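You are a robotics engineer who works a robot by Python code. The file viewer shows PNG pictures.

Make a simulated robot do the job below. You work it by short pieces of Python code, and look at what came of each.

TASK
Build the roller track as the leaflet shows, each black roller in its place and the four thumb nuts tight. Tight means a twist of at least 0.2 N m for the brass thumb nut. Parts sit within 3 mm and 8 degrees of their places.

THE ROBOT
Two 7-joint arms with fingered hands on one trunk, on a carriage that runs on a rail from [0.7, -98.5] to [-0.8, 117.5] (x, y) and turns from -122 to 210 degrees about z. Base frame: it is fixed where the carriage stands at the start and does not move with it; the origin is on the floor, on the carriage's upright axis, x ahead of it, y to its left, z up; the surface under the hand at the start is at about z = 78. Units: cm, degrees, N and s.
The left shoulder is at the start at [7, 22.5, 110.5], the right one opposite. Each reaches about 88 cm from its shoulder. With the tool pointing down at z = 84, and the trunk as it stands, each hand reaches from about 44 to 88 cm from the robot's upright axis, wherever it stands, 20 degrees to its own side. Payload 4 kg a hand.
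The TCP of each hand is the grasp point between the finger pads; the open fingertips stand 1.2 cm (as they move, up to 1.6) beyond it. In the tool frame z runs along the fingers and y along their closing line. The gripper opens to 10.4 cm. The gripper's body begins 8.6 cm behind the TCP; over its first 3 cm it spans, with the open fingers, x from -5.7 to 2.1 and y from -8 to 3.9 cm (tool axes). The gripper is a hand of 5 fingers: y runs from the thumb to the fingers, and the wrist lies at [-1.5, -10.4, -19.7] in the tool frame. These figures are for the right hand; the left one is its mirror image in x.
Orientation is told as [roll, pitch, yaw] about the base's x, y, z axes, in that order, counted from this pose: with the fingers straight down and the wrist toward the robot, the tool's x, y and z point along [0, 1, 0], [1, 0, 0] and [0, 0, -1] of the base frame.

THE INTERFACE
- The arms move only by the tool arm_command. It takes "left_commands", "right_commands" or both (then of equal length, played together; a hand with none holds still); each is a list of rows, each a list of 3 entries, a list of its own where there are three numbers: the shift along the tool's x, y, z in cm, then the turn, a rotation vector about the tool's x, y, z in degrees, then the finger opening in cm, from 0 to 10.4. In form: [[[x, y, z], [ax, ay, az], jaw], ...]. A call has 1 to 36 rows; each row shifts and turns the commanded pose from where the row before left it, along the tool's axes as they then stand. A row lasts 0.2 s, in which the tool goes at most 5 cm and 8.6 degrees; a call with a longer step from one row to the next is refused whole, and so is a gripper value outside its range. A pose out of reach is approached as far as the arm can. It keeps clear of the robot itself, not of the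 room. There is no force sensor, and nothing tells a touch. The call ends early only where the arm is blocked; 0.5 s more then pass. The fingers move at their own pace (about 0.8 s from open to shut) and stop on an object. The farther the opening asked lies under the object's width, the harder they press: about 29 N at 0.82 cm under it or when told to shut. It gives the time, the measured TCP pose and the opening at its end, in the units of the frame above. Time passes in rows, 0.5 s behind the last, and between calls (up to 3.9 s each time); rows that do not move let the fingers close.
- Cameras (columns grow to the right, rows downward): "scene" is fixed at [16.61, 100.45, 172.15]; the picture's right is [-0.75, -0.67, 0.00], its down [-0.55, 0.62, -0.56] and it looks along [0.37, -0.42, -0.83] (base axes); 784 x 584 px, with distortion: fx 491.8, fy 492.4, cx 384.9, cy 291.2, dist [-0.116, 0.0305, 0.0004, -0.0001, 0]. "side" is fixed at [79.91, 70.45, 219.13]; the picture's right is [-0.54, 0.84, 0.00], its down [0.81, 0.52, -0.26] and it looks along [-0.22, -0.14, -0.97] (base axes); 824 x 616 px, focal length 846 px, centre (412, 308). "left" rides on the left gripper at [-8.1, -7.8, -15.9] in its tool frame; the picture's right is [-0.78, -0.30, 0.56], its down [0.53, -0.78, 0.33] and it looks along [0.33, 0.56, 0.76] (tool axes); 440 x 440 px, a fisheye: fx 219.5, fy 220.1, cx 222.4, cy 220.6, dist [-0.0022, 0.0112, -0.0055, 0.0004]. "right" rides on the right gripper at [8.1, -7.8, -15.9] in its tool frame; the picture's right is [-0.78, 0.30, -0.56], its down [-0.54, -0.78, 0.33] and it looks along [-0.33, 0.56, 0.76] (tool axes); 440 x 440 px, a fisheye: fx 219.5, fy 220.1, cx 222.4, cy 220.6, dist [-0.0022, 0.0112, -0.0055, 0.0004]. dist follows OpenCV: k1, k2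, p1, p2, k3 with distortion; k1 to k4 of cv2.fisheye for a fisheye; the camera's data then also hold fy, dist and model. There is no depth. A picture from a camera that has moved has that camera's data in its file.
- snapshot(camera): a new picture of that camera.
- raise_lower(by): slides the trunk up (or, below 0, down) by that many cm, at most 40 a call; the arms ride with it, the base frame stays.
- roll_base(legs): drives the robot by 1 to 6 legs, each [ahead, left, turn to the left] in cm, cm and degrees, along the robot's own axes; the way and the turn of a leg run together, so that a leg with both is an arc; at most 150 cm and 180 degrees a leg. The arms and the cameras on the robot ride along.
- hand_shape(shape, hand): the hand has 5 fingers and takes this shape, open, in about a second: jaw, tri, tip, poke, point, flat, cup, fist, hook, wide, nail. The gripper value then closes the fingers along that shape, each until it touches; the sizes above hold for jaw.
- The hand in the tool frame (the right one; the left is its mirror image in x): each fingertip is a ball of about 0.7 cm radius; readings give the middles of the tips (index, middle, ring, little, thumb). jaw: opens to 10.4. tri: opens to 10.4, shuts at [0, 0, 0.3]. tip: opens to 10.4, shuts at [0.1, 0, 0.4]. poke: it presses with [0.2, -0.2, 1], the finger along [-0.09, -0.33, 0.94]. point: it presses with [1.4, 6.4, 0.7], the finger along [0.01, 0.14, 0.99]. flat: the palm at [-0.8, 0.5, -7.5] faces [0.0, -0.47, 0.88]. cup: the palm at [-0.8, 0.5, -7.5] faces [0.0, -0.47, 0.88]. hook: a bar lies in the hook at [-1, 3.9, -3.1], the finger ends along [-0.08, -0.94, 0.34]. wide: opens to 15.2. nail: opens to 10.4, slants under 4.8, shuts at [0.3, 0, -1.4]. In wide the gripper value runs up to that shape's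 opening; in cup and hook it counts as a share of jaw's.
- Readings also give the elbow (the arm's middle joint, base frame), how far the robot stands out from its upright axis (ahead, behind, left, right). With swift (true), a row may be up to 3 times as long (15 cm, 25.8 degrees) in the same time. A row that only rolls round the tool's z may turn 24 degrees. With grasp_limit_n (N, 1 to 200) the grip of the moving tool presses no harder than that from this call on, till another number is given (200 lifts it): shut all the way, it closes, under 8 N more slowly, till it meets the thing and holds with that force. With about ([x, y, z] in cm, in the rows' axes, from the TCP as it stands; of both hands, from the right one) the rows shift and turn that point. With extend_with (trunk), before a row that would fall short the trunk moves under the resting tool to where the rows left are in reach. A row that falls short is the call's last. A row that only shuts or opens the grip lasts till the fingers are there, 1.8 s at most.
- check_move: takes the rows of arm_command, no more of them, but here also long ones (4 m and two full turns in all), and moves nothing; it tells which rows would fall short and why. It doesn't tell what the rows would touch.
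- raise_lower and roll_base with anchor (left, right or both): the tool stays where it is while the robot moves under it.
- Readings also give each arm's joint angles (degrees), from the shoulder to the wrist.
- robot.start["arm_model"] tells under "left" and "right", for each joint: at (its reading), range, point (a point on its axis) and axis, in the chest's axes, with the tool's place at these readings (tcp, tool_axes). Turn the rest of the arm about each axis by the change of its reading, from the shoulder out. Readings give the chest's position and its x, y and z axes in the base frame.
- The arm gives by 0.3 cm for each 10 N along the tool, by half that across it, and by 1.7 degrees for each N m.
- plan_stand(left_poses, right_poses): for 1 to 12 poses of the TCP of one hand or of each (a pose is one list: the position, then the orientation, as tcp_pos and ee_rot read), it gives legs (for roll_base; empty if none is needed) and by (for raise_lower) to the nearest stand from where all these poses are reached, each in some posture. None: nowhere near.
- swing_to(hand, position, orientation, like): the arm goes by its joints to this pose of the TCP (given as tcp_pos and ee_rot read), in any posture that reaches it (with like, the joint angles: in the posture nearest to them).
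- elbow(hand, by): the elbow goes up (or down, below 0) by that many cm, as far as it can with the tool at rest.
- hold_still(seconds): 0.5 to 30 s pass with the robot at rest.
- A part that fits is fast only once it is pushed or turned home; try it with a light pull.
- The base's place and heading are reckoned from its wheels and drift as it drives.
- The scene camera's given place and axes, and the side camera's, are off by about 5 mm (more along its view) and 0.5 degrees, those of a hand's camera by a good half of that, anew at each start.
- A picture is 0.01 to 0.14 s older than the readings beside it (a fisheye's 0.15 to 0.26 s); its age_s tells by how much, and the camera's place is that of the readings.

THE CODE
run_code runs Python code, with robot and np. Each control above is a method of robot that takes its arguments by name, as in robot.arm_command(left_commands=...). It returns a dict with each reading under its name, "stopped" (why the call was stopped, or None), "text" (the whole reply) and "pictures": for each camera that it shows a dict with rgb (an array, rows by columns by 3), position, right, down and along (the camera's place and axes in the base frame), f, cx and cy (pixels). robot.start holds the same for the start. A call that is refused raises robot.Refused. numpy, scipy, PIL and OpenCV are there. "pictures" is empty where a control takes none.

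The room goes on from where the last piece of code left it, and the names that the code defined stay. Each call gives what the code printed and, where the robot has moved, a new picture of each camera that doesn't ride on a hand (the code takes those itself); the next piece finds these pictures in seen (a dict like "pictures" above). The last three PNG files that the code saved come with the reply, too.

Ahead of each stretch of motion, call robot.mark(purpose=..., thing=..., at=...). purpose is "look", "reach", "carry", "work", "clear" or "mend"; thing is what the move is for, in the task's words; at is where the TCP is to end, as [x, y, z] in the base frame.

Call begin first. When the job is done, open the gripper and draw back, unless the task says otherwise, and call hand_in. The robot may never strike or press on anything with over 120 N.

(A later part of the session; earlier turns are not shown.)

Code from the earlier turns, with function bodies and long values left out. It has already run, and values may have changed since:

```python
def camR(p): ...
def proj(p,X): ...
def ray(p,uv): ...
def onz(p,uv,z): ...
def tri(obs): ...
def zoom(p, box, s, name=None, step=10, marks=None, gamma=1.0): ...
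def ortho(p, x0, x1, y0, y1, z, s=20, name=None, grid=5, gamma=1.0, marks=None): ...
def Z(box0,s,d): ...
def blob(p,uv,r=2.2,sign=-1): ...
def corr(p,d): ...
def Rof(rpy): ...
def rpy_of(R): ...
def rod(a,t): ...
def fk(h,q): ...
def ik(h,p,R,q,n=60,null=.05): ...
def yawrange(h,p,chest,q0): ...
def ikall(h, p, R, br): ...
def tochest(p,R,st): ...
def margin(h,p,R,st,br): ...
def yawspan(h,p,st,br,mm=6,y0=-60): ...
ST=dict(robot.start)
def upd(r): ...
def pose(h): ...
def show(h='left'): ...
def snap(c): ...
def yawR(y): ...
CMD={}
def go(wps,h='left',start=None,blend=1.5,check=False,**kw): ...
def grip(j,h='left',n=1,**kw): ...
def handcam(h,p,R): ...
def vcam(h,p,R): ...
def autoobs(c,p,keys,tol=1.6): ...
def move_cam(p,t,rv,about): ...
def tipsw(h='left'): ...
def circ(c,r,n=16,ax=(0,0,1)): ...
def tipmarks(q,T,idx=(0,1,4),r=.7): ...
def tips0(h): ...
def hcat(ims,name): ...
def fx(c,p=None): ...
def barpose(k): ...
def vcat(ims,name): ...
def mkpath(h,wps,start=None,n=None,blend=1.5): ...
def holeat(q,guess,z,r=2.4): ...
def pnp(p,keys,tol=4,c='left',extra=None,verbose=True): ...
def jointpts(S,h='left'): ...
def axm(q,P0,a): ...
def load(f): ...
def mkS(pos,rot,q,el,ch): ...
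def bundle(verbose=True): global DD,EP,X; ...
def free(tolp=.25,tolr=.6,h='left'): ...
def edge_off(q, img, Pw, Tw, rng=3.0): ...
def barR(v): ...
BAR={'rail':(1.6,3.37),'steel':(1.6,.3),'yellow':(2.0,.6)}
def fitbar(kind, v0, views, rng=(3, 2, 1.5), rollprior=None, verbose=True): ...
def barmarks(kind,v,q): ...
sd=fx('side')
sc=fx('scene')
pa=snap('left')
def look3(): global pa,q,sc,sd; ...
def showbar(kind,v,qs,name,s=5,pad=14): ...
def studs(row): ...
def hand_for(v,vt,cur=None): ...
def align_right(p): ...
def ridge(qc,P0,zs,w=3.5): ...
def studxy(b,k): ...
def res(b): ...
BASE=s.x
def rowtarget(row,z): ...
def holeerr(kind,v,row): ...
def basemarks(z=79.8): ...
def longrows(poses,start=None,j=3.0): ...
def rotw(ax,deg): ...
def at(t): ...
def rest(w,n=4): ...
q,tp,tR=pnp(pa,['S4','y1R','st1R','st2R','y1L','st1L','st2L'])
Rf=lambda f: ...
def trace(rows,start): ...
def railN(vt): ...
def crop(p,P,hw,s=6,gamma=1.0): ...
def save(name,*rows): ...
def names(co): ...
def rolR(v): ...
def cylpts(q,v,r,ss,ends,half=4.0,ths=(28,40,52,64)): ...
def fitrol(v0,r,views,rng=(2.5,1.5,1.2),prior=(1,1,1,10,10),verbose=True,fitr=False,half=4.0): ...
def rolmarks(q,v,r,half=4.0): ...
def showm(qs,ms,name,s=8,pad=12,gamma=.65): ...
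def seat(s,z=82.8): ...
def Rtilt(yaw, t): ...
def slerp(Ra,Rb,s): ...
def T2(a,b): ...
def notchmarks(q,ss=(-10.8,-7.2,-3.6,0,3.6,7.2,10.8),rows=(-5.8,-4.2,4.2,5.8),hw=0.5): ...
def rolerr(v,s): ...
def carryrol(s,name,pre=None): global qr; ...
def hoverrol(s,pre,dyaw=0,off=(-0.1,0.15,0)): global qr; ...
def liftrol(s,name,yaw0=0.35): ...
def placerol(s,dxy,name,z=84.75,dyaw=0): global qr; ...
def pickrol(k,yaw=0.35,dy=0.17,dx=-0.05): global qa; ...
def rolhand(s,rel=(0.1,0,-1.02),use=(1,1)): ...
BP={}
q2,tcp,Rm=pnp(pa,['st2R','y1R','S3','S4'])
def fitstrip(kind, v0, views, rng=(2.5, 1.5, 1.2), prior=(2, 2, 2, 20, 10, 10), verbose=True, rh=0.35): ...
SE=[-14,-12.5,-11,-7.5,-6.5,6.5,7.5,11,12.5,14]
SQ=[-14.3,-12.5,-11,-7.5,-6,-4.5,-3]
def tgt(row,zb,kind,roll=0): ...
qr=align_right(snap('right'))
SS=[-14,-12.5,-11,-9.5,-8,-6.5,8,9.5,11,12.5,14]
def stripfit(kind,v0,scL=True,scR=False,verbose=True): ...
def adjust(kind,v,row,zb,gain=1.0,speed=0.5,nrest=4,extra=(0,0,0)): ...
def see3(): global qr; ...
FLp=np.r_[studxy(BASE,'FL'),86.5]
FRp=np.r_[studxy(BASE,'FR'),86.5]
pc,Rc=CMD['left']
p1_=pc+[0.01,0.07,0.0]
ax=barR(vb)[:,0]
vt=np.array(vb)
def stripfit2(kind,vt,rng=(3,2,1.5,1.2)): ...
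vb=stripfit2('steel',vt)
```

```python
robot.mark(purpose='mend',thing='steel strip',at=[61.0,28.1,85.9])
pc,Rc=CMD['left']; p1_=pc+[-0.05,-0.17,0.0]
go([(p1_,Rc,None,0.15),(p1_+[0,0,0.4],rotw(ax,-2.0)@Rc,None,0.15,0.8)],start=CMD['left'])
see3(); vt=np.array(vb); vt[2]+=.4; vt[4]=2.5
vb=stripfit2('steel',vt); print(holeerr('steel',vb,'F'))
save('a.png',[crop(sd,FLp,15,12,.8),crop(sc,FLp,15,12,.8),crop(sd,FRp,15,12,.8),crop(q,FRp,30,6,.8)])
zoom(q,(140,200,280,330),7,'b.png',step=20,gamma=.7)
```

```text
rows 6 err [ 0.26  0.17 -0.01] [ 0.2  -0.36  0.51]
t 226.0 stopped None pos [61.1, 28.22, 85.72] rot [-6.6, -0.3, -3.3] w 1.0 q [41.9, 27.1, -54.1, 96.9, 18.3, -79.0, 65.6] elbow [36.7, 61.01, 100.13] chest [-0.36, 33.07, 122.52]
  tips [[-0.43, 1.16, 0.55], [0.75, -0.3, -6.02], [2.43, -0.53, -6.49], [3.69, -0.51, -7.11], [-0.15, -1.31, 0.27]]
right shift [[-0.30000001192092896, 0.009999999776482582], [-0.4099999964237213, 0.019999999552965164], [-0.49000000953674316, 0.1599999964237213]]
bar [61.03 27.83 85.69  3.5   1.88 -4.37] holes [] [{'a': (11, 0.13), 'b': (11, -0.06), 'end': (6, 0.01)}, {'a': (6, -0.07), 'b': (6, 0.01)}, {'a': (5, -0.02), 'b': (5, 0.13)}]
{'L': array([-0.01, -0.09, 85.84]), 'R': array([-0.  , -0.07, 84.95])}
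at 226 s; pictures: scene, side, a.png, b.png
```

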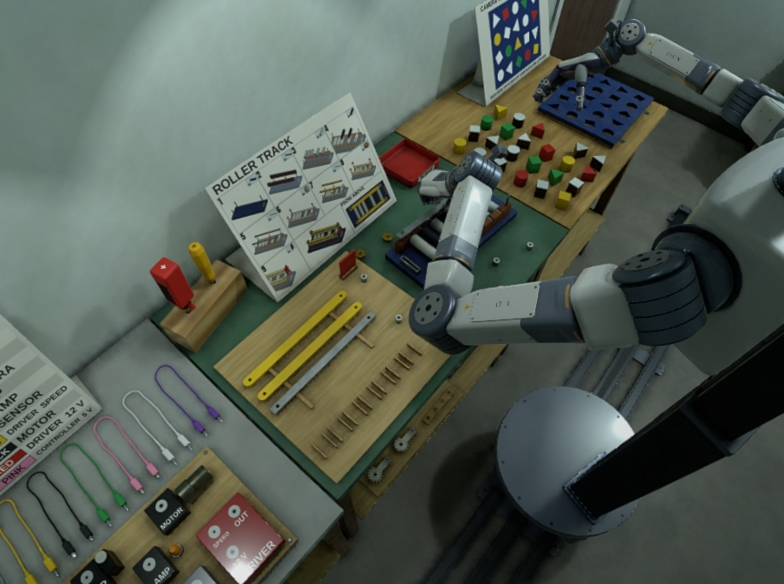

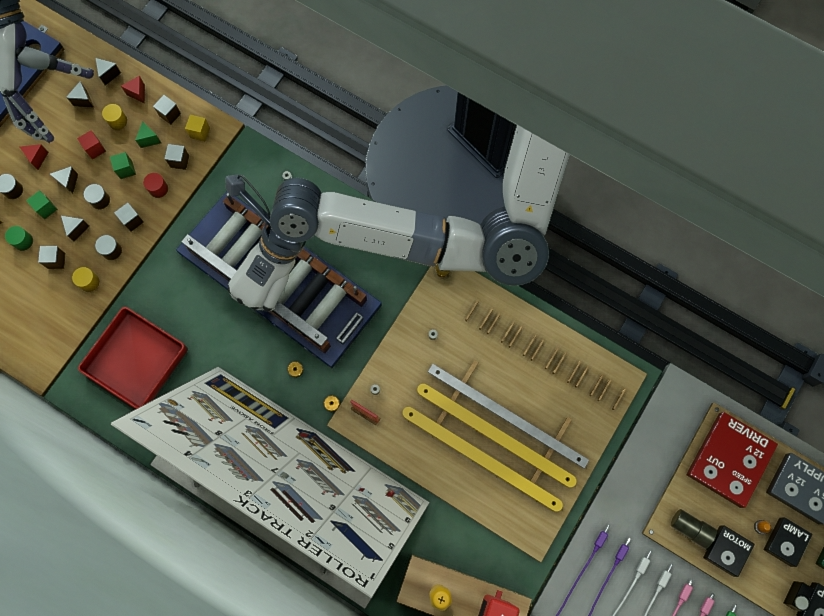

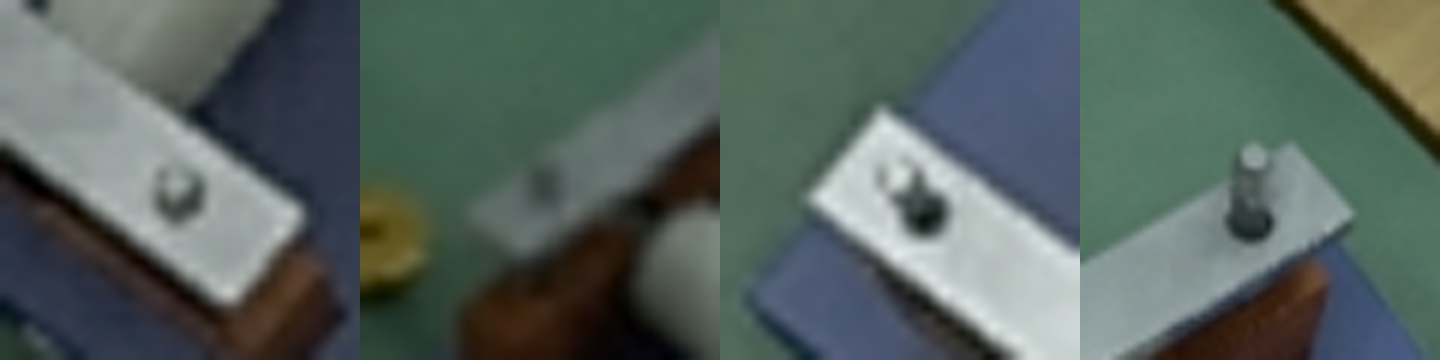

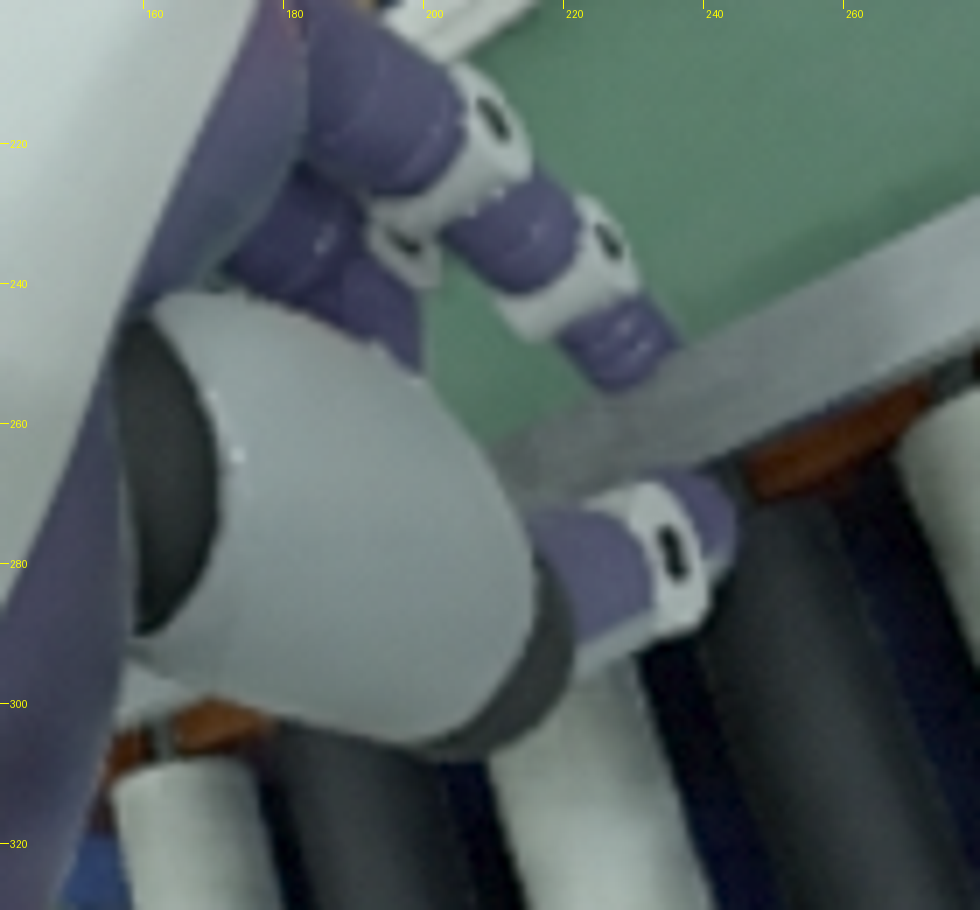

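```python
pc,Rc=CMD['left']; R1_=rotw(ax,-1.5)@Rc; p1_=pc+[-0.02,0.1,0.1]
go([(p1_,R1_,None,0.05,0.5),(p1_+[0,0,-0.4],R1_,None,0.2)],start=CMD['left'])
see3(); vt=np.array(vb); vt[2]-=.3; vt[4]=1.2
vb=stripfit2('steel',vt); print(holeerr('steel',vb,'F'))
save('a.png',[crop(sd,FLp,15,12,.8),crop(sc,FLp,15,12,.8),crop(sd,FRp,15,12,.8),crop(q,FRp,30,6,.8)])
```

```text
rows 7 err [ 0.13 -0.03  0.08] [ 0.11 -0.06  0.42]
t 227.8 stopped None pos [60.95, 28.12, 85.51] rot [-8.2, 0.0, -3.3] w 1.01 q [41.1, 27.6, -53.4, 97.0, 18.9, -77.5, 65.9] elbow [36.56, 61.22, 99.85] chest [-0.22, 33.07, 122.43]
  tips [[-0.24, 1.24, 0.4], [0.75, -0.3, -6.02], [2.43, -0.53, -6.49], [3.69, -0.51, -7.11], [-0.32, -1.28, 0.32]]
right shift [[-0.2800000011920929, -0.009999999776482582], [-0.3499999940395355, 0.07999999821186066], [-0.4000000059604645, 0.2800000011920929]]
bar [61.   27.87 85.44  3.29  2.85 -4.4 ] holes [] [{'a': (11, 0.13), 'b': (11, -0.05), 'end': (6, 0.01)}, {'a': (6, -0.25), 'b': (6, -0.03)}, {'a': (5, 0.11), 'b': (5, 0.13)}]
{'L': array([-0.03, -0.05, 85.81]), 'R': array([-0.04, -0.02, 84.47])}
at 228 s; pictures: scene, side, a.png
```

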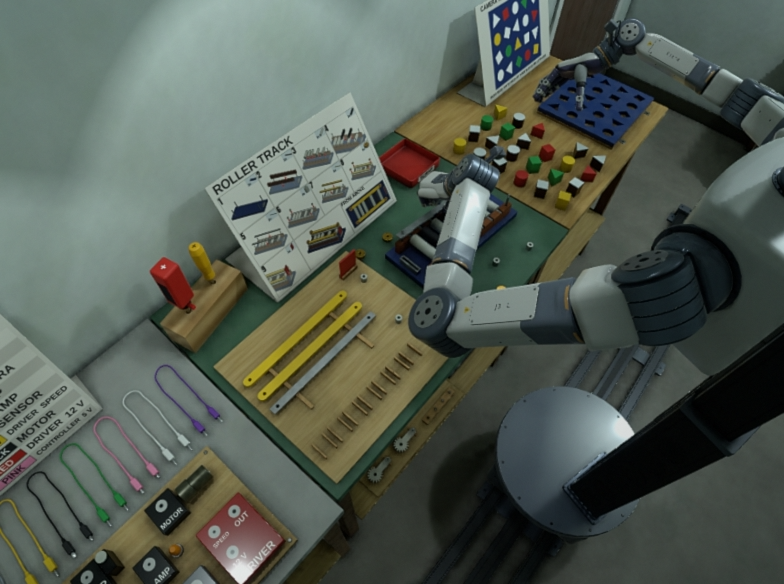

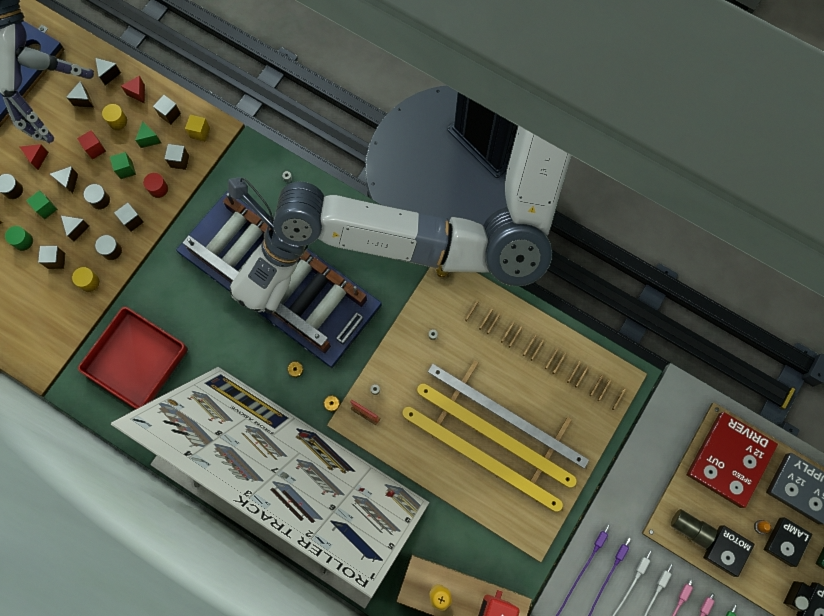

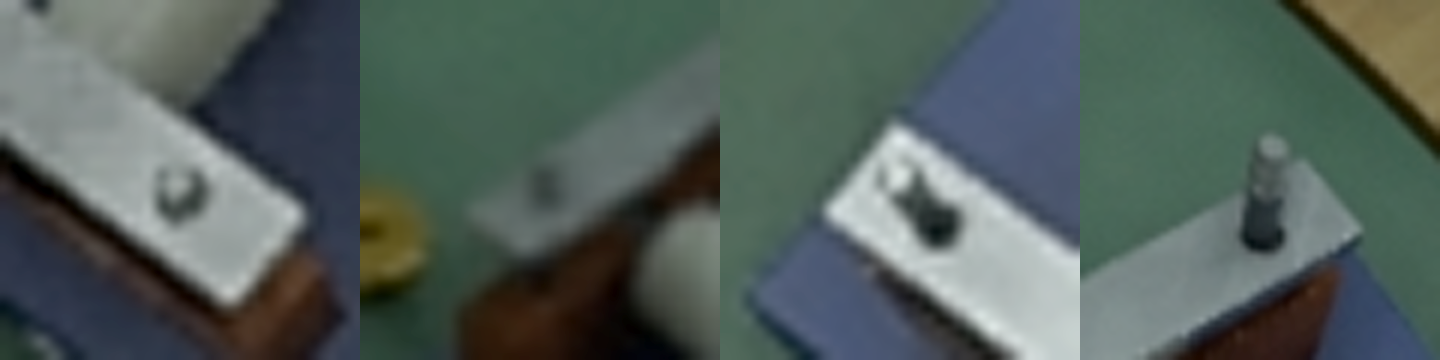

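```python
pc,Rc=CMD['left']
Ra=rotw(ax,-1.5)@Rc; pa_=pc+[0,-0.06,0.52]
wps=[(pa_,Ra,None,0.2,0.7),(pa_+[0,0.06,0],Ra,None,0.1),(pa_+[0.13,0.06,-0.06],rotw(ax,-0.7)@Ra,None,0.045),(pa_+[-0.13,0.06,-0.2],rotw(ax,-2.0)@Ra,None,0.045),(pa_+[0,0.03,-0.3],rotw(ax,-2.6)@Ra,None,0.06)]
go(wps,start=CMD['left'],blend=1.0)
see3(); vt=np.array(vb); vt[2]+=.2; vt[4]=1.2
vb=stripfit2('steel',vt); print(holeerr('steel',vb,'F'))
save('a.png',[crop(sd,FLp,15,12,.8),crop(sc,FLp,15,12,.8),crop(sd,FRp,15,12,.8),crop(q,FRp,30,6,.8)])
```

```text
rows 17 err [ 0.01 -0.13  0.07] [-0.08  0.21  0.1 ]
t 231.6 stopped None pos [60.83, 27.99, 85.72] rot [-12.5, 0.3, -3.4] w 1.05 q [39.4, 28.9, -51.4, 98.1, 20.8, -74.0, 66.4] elbow [35.87, 62.55, 99.99] chest [-0.2, 33.05, 122.61]
  tips [[-0.06, 1.35, 0.42], [0.75, -0.3, -6.02], [2.43, -0.53, -6.49], [3.69, -0.51, -7.11], [-0.13, -1.23, 0.35]]
right shift [[-0.75, -0.0], [-0.9300000071525574, -0.009999999776482582], [-1.1100000143051147, -0.05000000074505806]]
bar [61.   27.93 85.68  2.92  1.4  -4.38] holes [] [{'a': (11, 0.14), 'b': (11, -0.06), 'end': (6, 0.05)}, {'a': (6, -0.14), 'b': (6, 0.01)}, {'a': (5, 0.07), 'b': (5, 0.12)}]
{'L': array([-0.03,  0.01, 85.71]), 'R': array([-0.03,  0.02, 85.05])}
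at 232 s; pictures: scene, side, a.png
```

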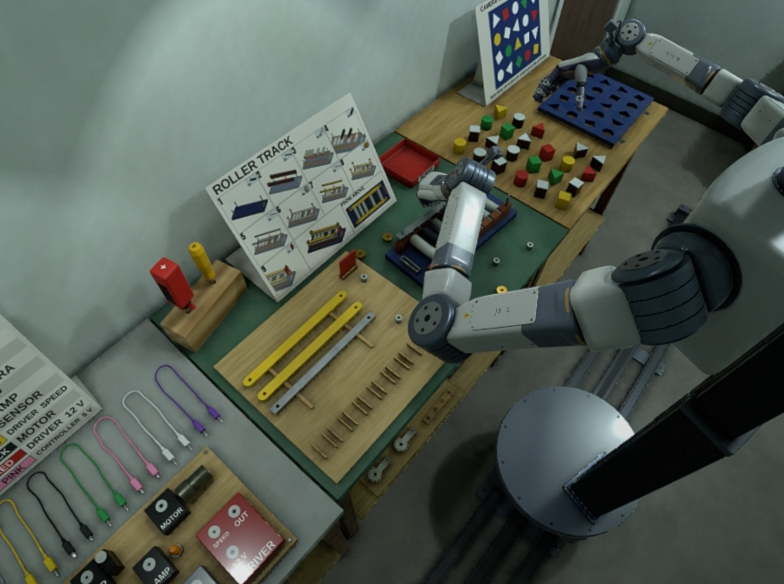

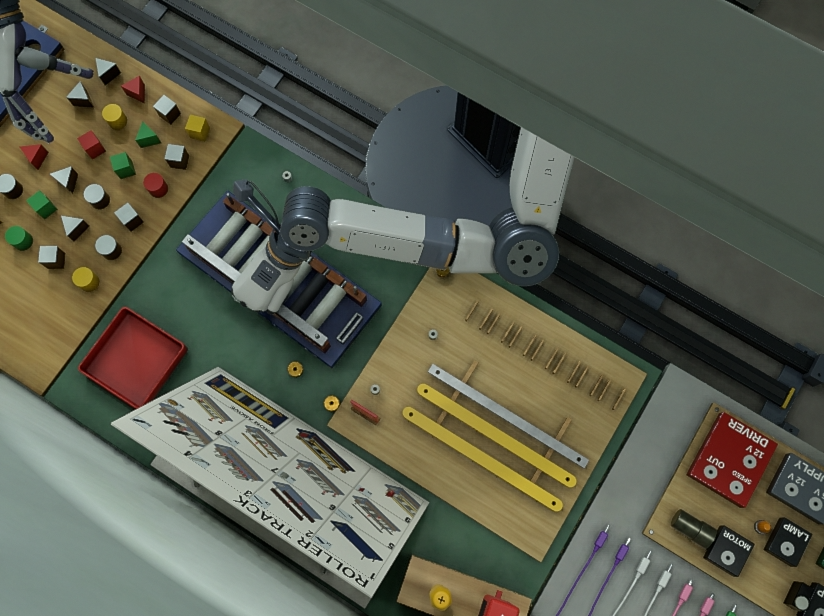

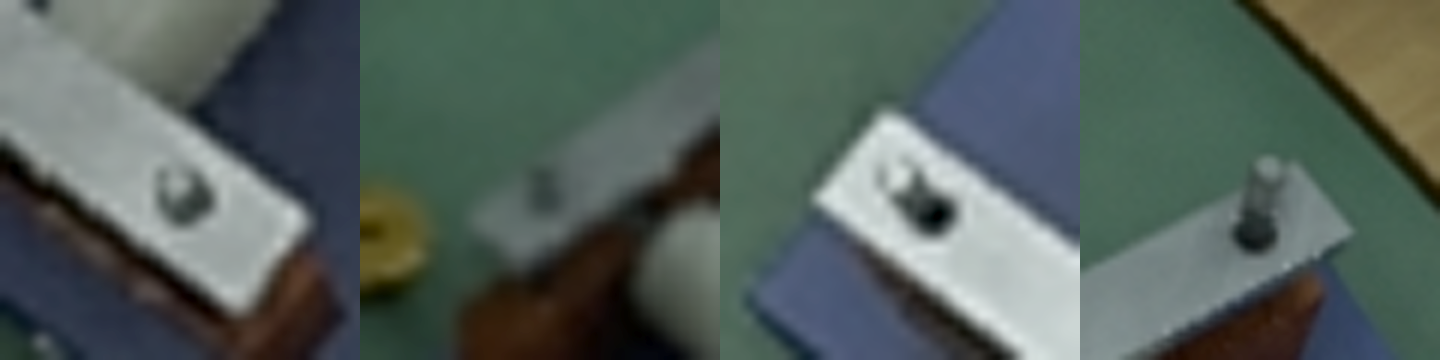

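```python
pc,Rc=CMD['left']
go([(pc+[0,0,-0.4],rotw(ax,-0.7)@Rc,None,0.2)],start=CMD['left'],blend=1.0)
see3(); vt=np.array(vb); vt[2]-=.4
vb=stripfit2('steel',vt); print(holeerr('steel',vb,'F'))
save('a.png',[crop(sd,FLp,15,12,.8),crop(sc,FLp,15,12,.8),crop(sd,FRp,15,12,.8),crop(q,FRp,30,6,.8)])
```

```text
rows 4 err [ 0.1  -0.11 -0.03] [ 0.31 -0.03 -0.13]
t 232.8 stopped None pos [60.92, 28.01, 85.22] rot [-12.8, 0.1, -3.6] w 1.05 q [38.8, 29.0, -51.4, 97.7, 20.3, -72.7, 66.5] elbow [35.63, 62.54, 99.6] chest [-0.24, 33.04, 122.61]
  tips [[-0.06, 1.35, 0.42], [0.75, -0.3, -6.02], [2.43, -0.53, -6.49], [3.69, -0.51, -7.11], [-0.13, -1.23, 0.35]]
right shift [[-0.5400000214576721, 0.029999999329447746], [-0.6899999976158142, 0.019999999552965164], [-0.7599999904632568, 0.07999999821186066]]
bar [61.02 27.94 85.26  3.51  1.88 -4.32] holes [] [{'a': (11, 0.12), 'b': (11, 0.0), 'end': (6, 0.04)}, {'a': (5, -0.26), 'b': (6, -0.07)}, {'a': (5, -0.09), 'b': (4, 0.17)}]
{'L': array([-0.03,  0.02, 85.4 ]), 'R': array([-0.  ,  0.03, 84.52])}
at 233 s; pictures: scene, side, a.png
```

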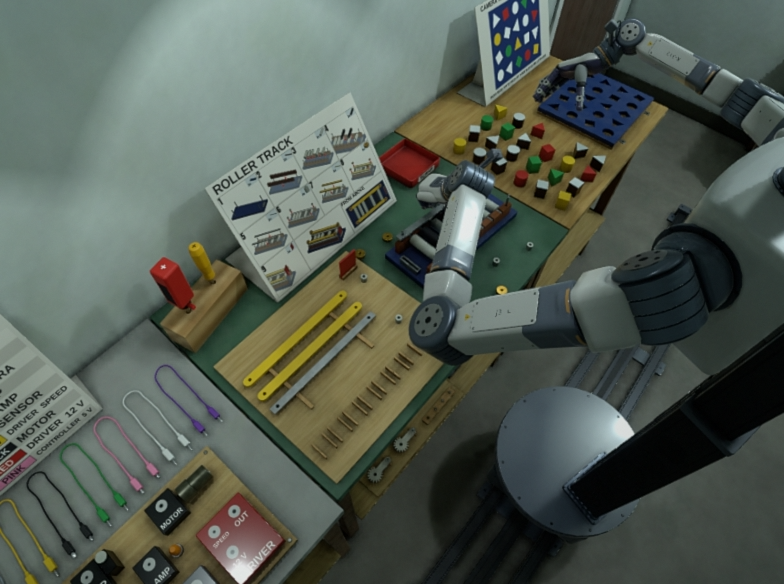

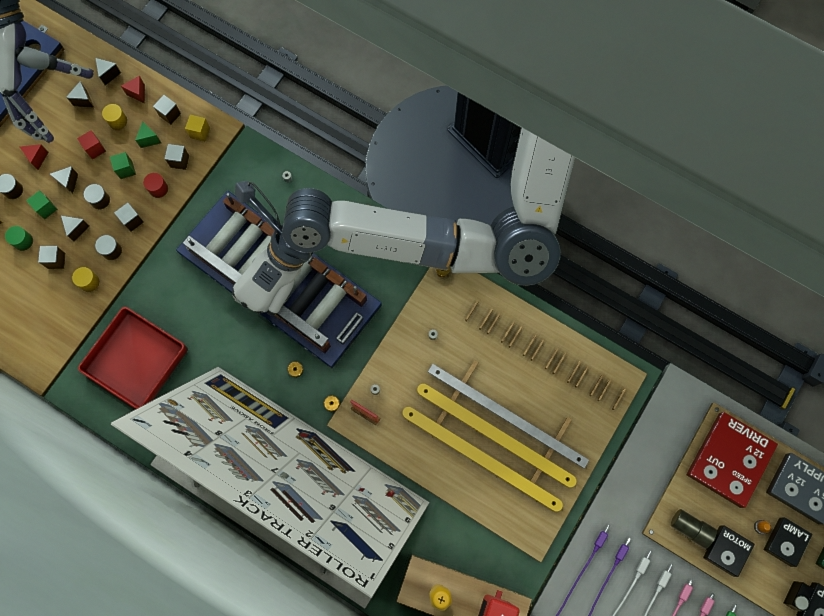

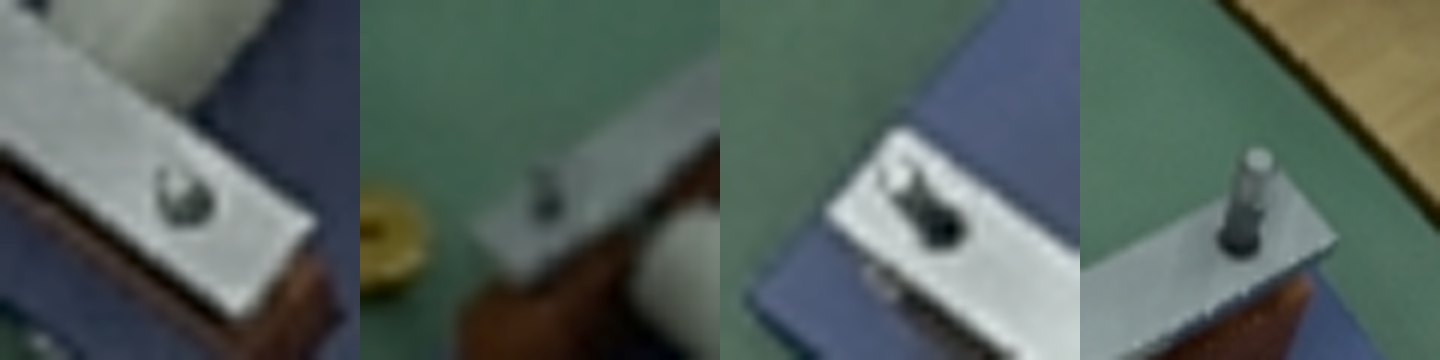

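```python
robot.mark(purpose='clear',thing='steel strip',at=[60.9,28.1,88])
pc,Rc=CMD['left']
go([(pc+[0,0,0.15],Rc,2.5,0.1)]+rest((pc+[0,0,0.15],Rc,2.5),4),start=CMD['left'])
see3(); vb=stripfit2('steel',tgt('F',83.2,'steel',2)); print(holeerr('steel',vb,'F'))
showbar('steel',tgt('F',83.2,'steel'),[sd,sc,qr],'a.png')
```

```text
rows 5 err [ 0.03 -0.19 -0.01] [ 0.3  -0.23 -0.13]
t 234.6 stopped None pos [60.85, 27.93, 85.39] rot [-12.8, -0.1, -3.6] w 2.6 q [38.8, 29.0, -51.3, 97.9, 20.3, -72.9, 66.5] elbow [35.63, 62.54, 99.6] chest [-0.35, 33.15, 122.55]
  tips [[0.01, 1.97, 0.42], [0.91, -0.38, -4.8], [2.47, -0.66, -5.51], [3.58, -0.77, -6.25], [-0.05, -2.12, 0.26]]
right shift [[-0.3700000047683716, -0.03999999910593033], [-0.5799999833106995, -0.07000000029802322], [-0.6299999952316284, 0.03999999910593033]]
bar [61.05 27.93 83.94  3.01  0.06 -4.45] holes [] [{'a': (11, 0.0), 'b': (11, -0.01), 'end': (6, -0.07)}, {'a': (6, -0.08), 'b': (6, -0.05)}, {'a': (5, -0.07), 'b': (5, 0.09)}]
{'L': array([ 0.03,  0.01, 83.66]), 'R': array([-0.  ,  0.01, 83.63])}
at 235 s; pictures: scene, side, a.png
```

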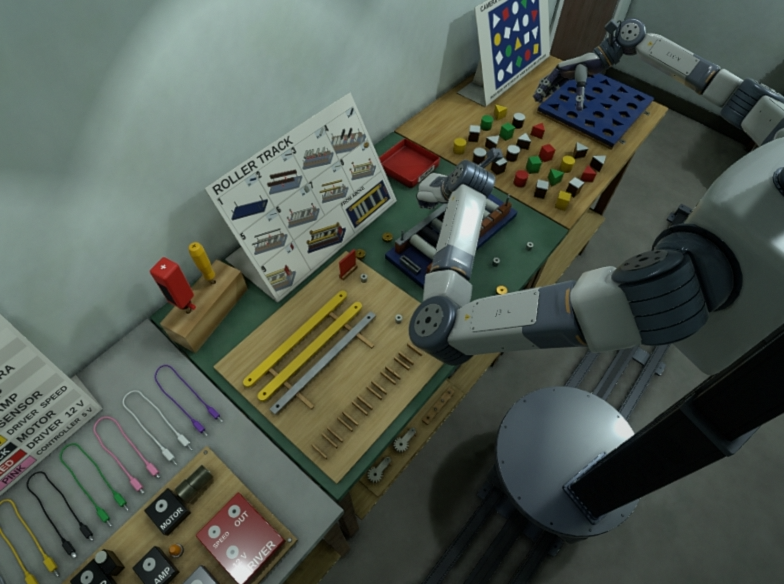

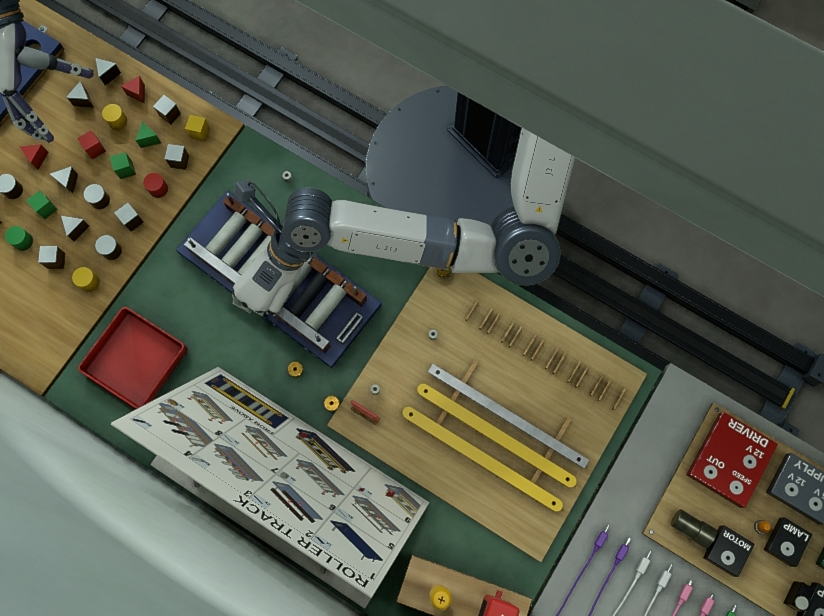

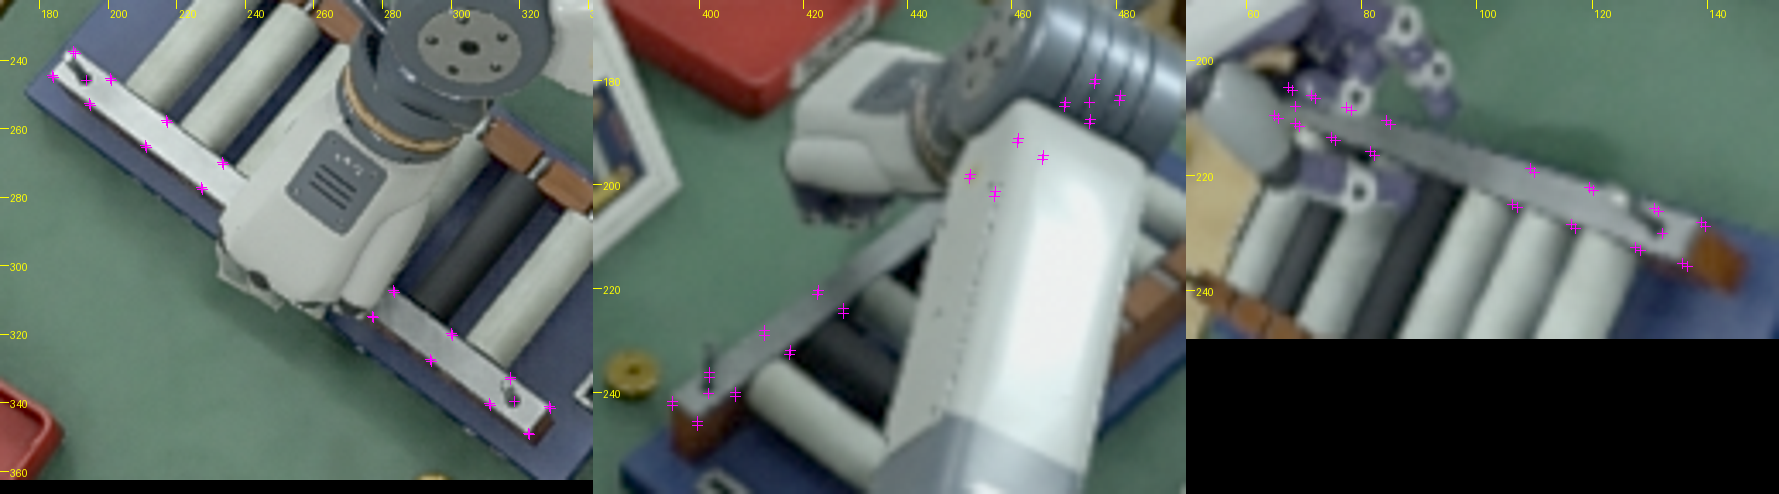

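```python
BAR['top']=(1.6,0.001)
vr=fitstrip('rail',rowtarget('N',83.3),[(sd,(),(),[-14.3,-12.6,-9,-5.4,9,12.6,14.3],()),(qr,(),(),[-14.3,-12.6,-12,-9.4,-8.6,-5.8,-5,-1.8,1.8],()),(sc,(),(),[9,12,12.6,14.3],())],prior=(1,.01,1,.1,.1,.1))
cs=np.array([[a*.8,-15,z] for a in (-1,1) for z in (0,-3.4)])
def endmarks(c_,row,z): v_=rowtarget(row,z); return proj(c_,v_[:3]+cs@barR(v_).T)
u=proj(q,np.r_[studxy(BASE,'FR'),83.2]).astype(int); u2=proj(qr,np.r_[studxy(BASE,'FR'),83.2]).astype(int); u3=proj(qr,np.r_[studxy(BASE,'NR'),83.2]).astype(int)
hcat([zoom(q,(u[0]-35,u[1]-35,u[0]+35,u[1]+35),9,gamma=.7,marks=endmarks(q,'F',83.2)),zoom(qr,(u2[0]-15,u2[1]-20,u2[0]+25,u2[1]+20),14,gamma=.7,marks=endmarks(qr,'F',83.2)),zoom(qr,(u3[0]-15,u3[1]-20,u3[0]+25,u3[1]+20),14,gamma=.7,marks=endmarks(qr,'N',83.2))],'a.png')
zoom(q,(140,120,440,400),4,'b.png',step=20,gamma=.7)
```

```text
bar [51.05 28.69 83.43  0.01  0.02 -4.33] holes [] [{'a': (7, -0.13), 'b': (4, 0.1)}, {'a': (9, 0.04), 'b': (9, 0.09)}, {'a': (1, 0.12), 'b': (2, -0.25)}]
at 235 s; pictures: a.png, b.png
```

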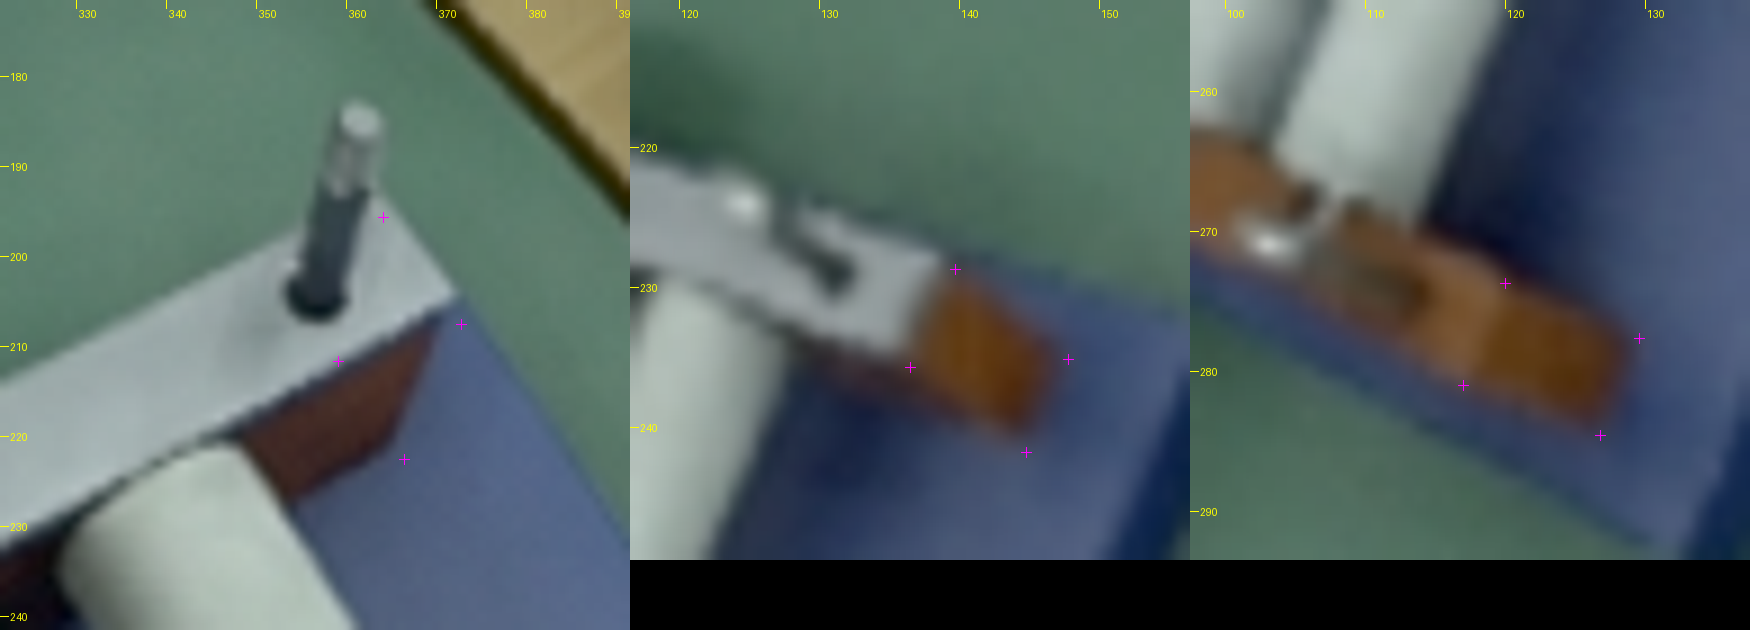

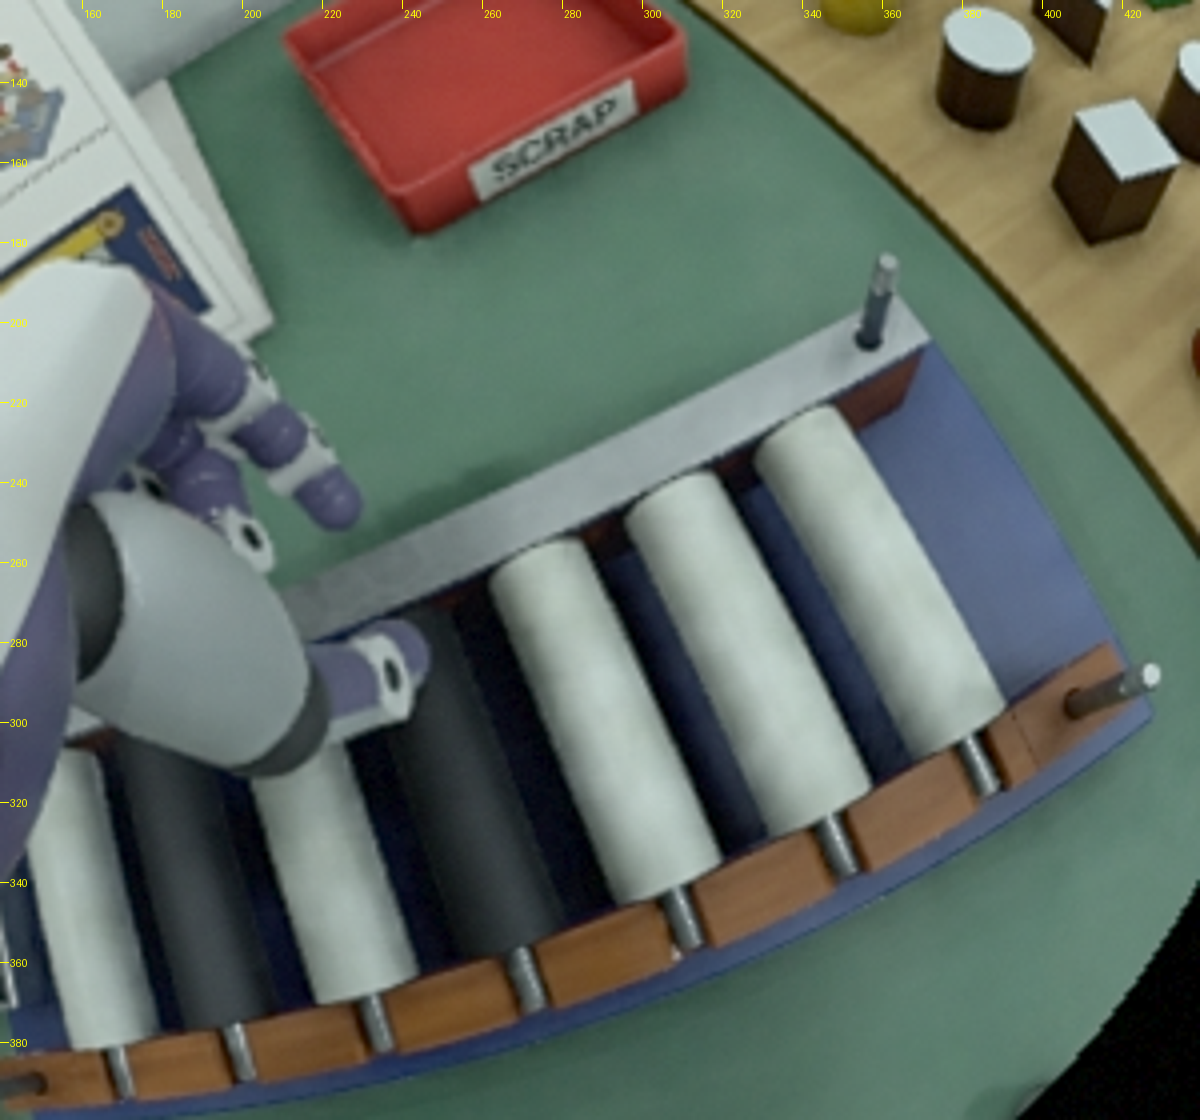

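```python
def reachbar(k,kind,name,w0,keys,dx=0.0,zh=81.75):
    b=BP[k]; Rg=yawR(b[5]); robot.mark(purpose='reach',thing=name,at=[round(b[0],1),round(b[1],1),79.9])
    pc,Rc=CMD['left']; w=([b[0]+dx,b[1]+0.2,zh],Rg,w0,1.2)
    go([(pc+[0,0,2.0],Rc,None,2.0),(pc+[-0.5,6,4.8],slerp(Rc,Rg,.5),w0,3.5),([b[0]+1,48,90.3],Rg,w0,4.6),([b[0]+dx,b[1]-0.5,84.5],Rg,w0,4.5),w]+rest(w,4),start=CMD['left'])
    look3(); q2,tcp,Rm=pnp(pa,keys); tw=tcp+np.array(ST['left_fingertips'])[[0,4]]@Rm.T; print('tips rel',(tw-b[:3]).round(2))
    zoom(q2,(130,130,400,340),4,'b.png',step=50,marks=np.vstack([barmarks(kind,b,q2),proj(q,tipsw()[[0,4]])]))
    return tcp,tw
look3(); BP['st2']=fitbar('steel',BP['st2'],[(sd,(1,-1),[]),(sc,(1,-1),[])],rollprior=.1)
tcp,tw=reachbar('st2','steel','steel strip',2.3,['st2R','y1R','S3','S4'],dx=0.05)
```

```text
bar [55.36 73.93 79.76 -0.   -0.    0.35] holes res [[-0.0, -0.0], [0.0, 0.0], [0.0, -0.0], [0.0, -0.0]] edges []
rows 17 err [-0.15  0.01  0.03] [ 0.1  -0.2   0.05]
t 238.1 stopped None pos [55.26, 74.14, 81.78] rot [0.1, -0.2, 0.4] w 2.04 q [7.9, 92.0, -48.4, 102.1, 34.7, -23.8, 69.1] elbow [22.54, 85.37, 121.95] chest [-0.31, 33.06, 122.26]
  tips [[-0.1, 1.9, 0.4], [0.88, -0.37, -4.66], [2.47, -0.66, -5.51], [3.51, -0.84, -6.14], [0.02, -1.89, 0.28]]
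pnp ['st2R', 'y1R', 'S3', 'S4'] d [-0.07 -0.28  0.11 -0.04 -0.01 -0.01] res [0.22 0.04 0.12 0.09] tcp [55.19 73.86 81.89]
tips rel [[ 1.74 -0.15  1.74]
 [-2.05 -0.06  1.85]]
at 238 s; pictures: scene, side, b.png
```

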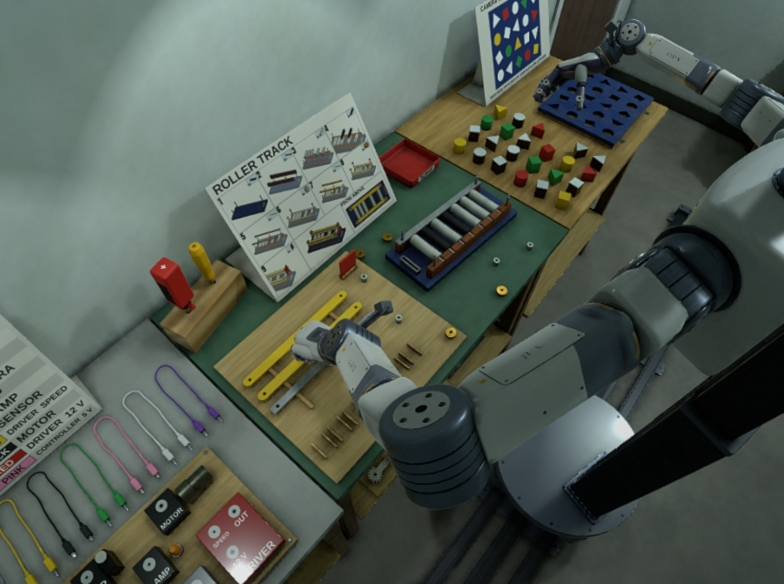

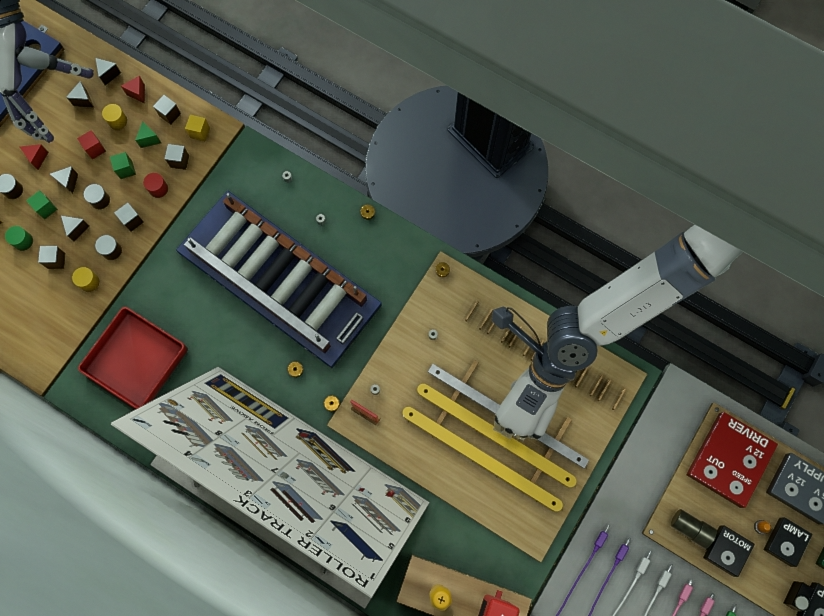

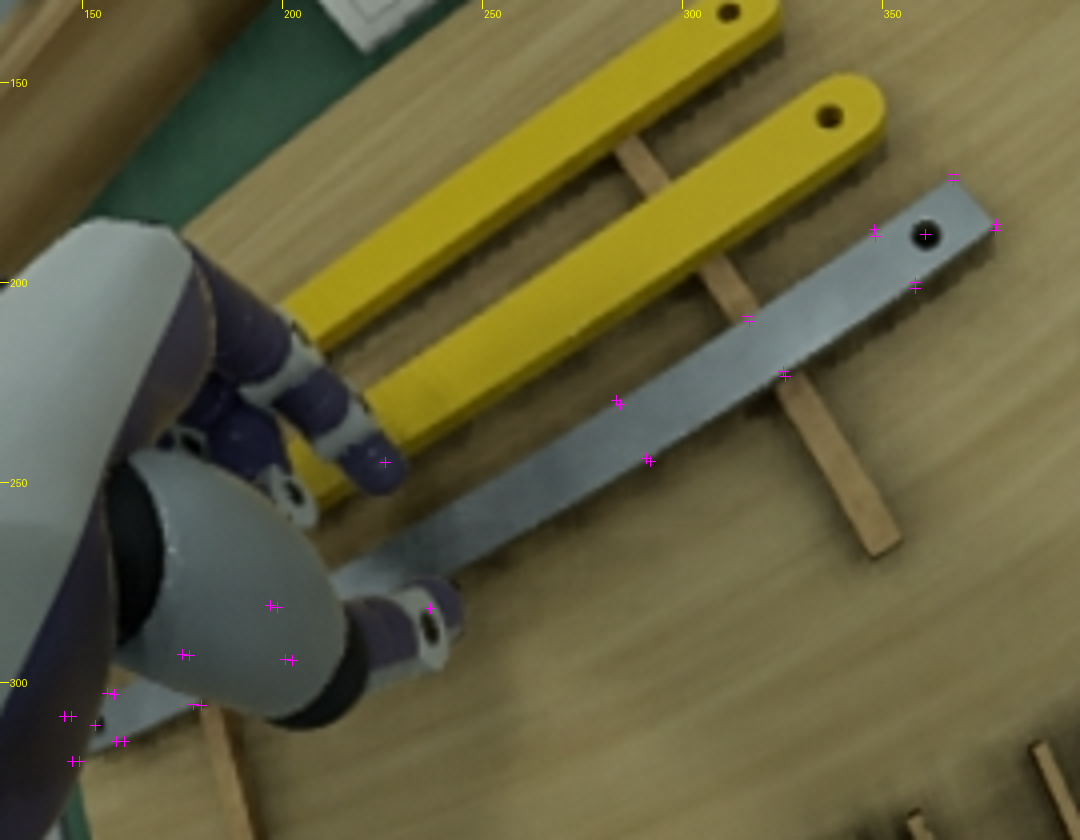

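```python
def takebar(k,kind,name,d,keys,at):
    global q2,tcp
    b=BP[k]; pc,Rc=CMD['left']; p1_=pc+[d[0],d[1],0]; p2_=pc+d
    go([(p1_+[0,0,-0.6],Rc,None,0.6),(p2_,Rc,None,0.6)],start=CMD['left'])
    grip(0,n=2,grasp_limit_n=15)
    look3(); q2,tcp,Rm=pnp(pa,keys); print('tips rel',(tcp+np.array(ST['left_fingertips'])[[0,4]]@Rm.T-b[:3]).round(2))
    robot.mark(purpose='carry',thing=name,at=at)
    go([(p2_+[0,0,0.5],Rc,None,0.35),(p2_+[0,0,2.0],Rc,None,0.9)],start=CMD['left'])
    look3(); q2,tcp,Rm=pnp(pa,keys)
    vb=fitstrip(kind,b+[0,0,2,0,0,0],[(sd,(1,-1),(),SE,(1,-1)),(sc,(1,-1),(),[],()),(q2,(),(-1,),SQ,(-1,))],rng=(4,2.5,1.5,1.2)); print('rel',vb[:3]-tcp)
    showbar(kind,vb,[sd,q2],'b.png'); return vb
vb=takebar('st2','steel','steel strip',np.array([0.0,0.08,-2.04]),['y1R','S3','S4'],[51.05,28.7,85.4])
```

```text
rows 5 err [-0.15 -0.02  0.21] [ 0.1  -0.3   0.05]
t 239.4 stopped None pos [55.26, 74.19, 79.92] rot [0.1, -0.3, 0.4] w 2.04 q [7.6, 89.0, -48.8, 99.6, 32.3, -23.5, 69.4] elbow [22.8, 85.36, 120.16] chest [-0.35, 33.04, 122.27]
  tips [[0.04, 1.78, 0.34], [0.88, -0.37, -4.66], [2.47, -0.66, -5.51], [3.51, -0.84, -6.14], [0.02, -1.89, 0.28]]
t 240.3 stopped None pos [55.27, 74.19, 79.9] rot [0.1, -0.3, 0.4] w 1.01 q [7.6, 89.0, -48.8, 99.6, 32.3, -23.5, 69.5] elbow [22.8, 85.36, 120.16] chest [-0.33, 33.05, 122.26]
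  tips [[-0.2, 1.09, 0.41], [0.9, -0.26, -5.01], [2.49, -0.69, -5.83], [3.63, -0.78, -6.35], [-0.01, -1.34, 0.31]]
pnp ['y1R', 'S4'] d [-0.11 -0.09  0.03 -0.14 -0.05  0.06] res [1.37 0.79] tcp [55.16 74.1  79.93]
tips rel [[ 0.9  -0.03 -0.23]
 [-1.54  0.14 -0.14]]
rows 5 err [-0.14 -0.22  0.  ] [ 0.1  -0.3   0.05]
t 241.7 stopped None pos [55.27, 73.99, 81.71] rot [0.1, -0.3, 0.4] w 0.92 q [7.9, 91.9, -48.3, 102.0, 34.9, -23.9, 68.8] elbow [22.27, 85.67, 122.12] chest [-0.32, 33.06, 122.26]
  tips [[-0.46, 1.14, 0.37], [0.87, -0.17, -5.92], [2.56, -0.44, -6.6], [3.65, -0.6, -6.94], [-0.12, -1.24, 0.38]]
pnp ['y1R', 'S3', 'S4'] d [ 0.06 -0.02  0.01  0.06  0.04 -0.07] res [0.56 0.03 0.43] tcp [55.33 73.97 81.72]
bar [ 55.65  71.96  82.   -28.34   7.5    1.45] holes [[10.6, 3.2], [-9.4, 0.1], [0.0, -0.0], [-4.3, 1.5]] [{'a': (7, 0.01), 'b': (5, -0.11)}, {'b': (3, 0.03)}]
rel [ 0.32 -2.01  0.28]
at 242 s; pictures: scene, side, b.png
```

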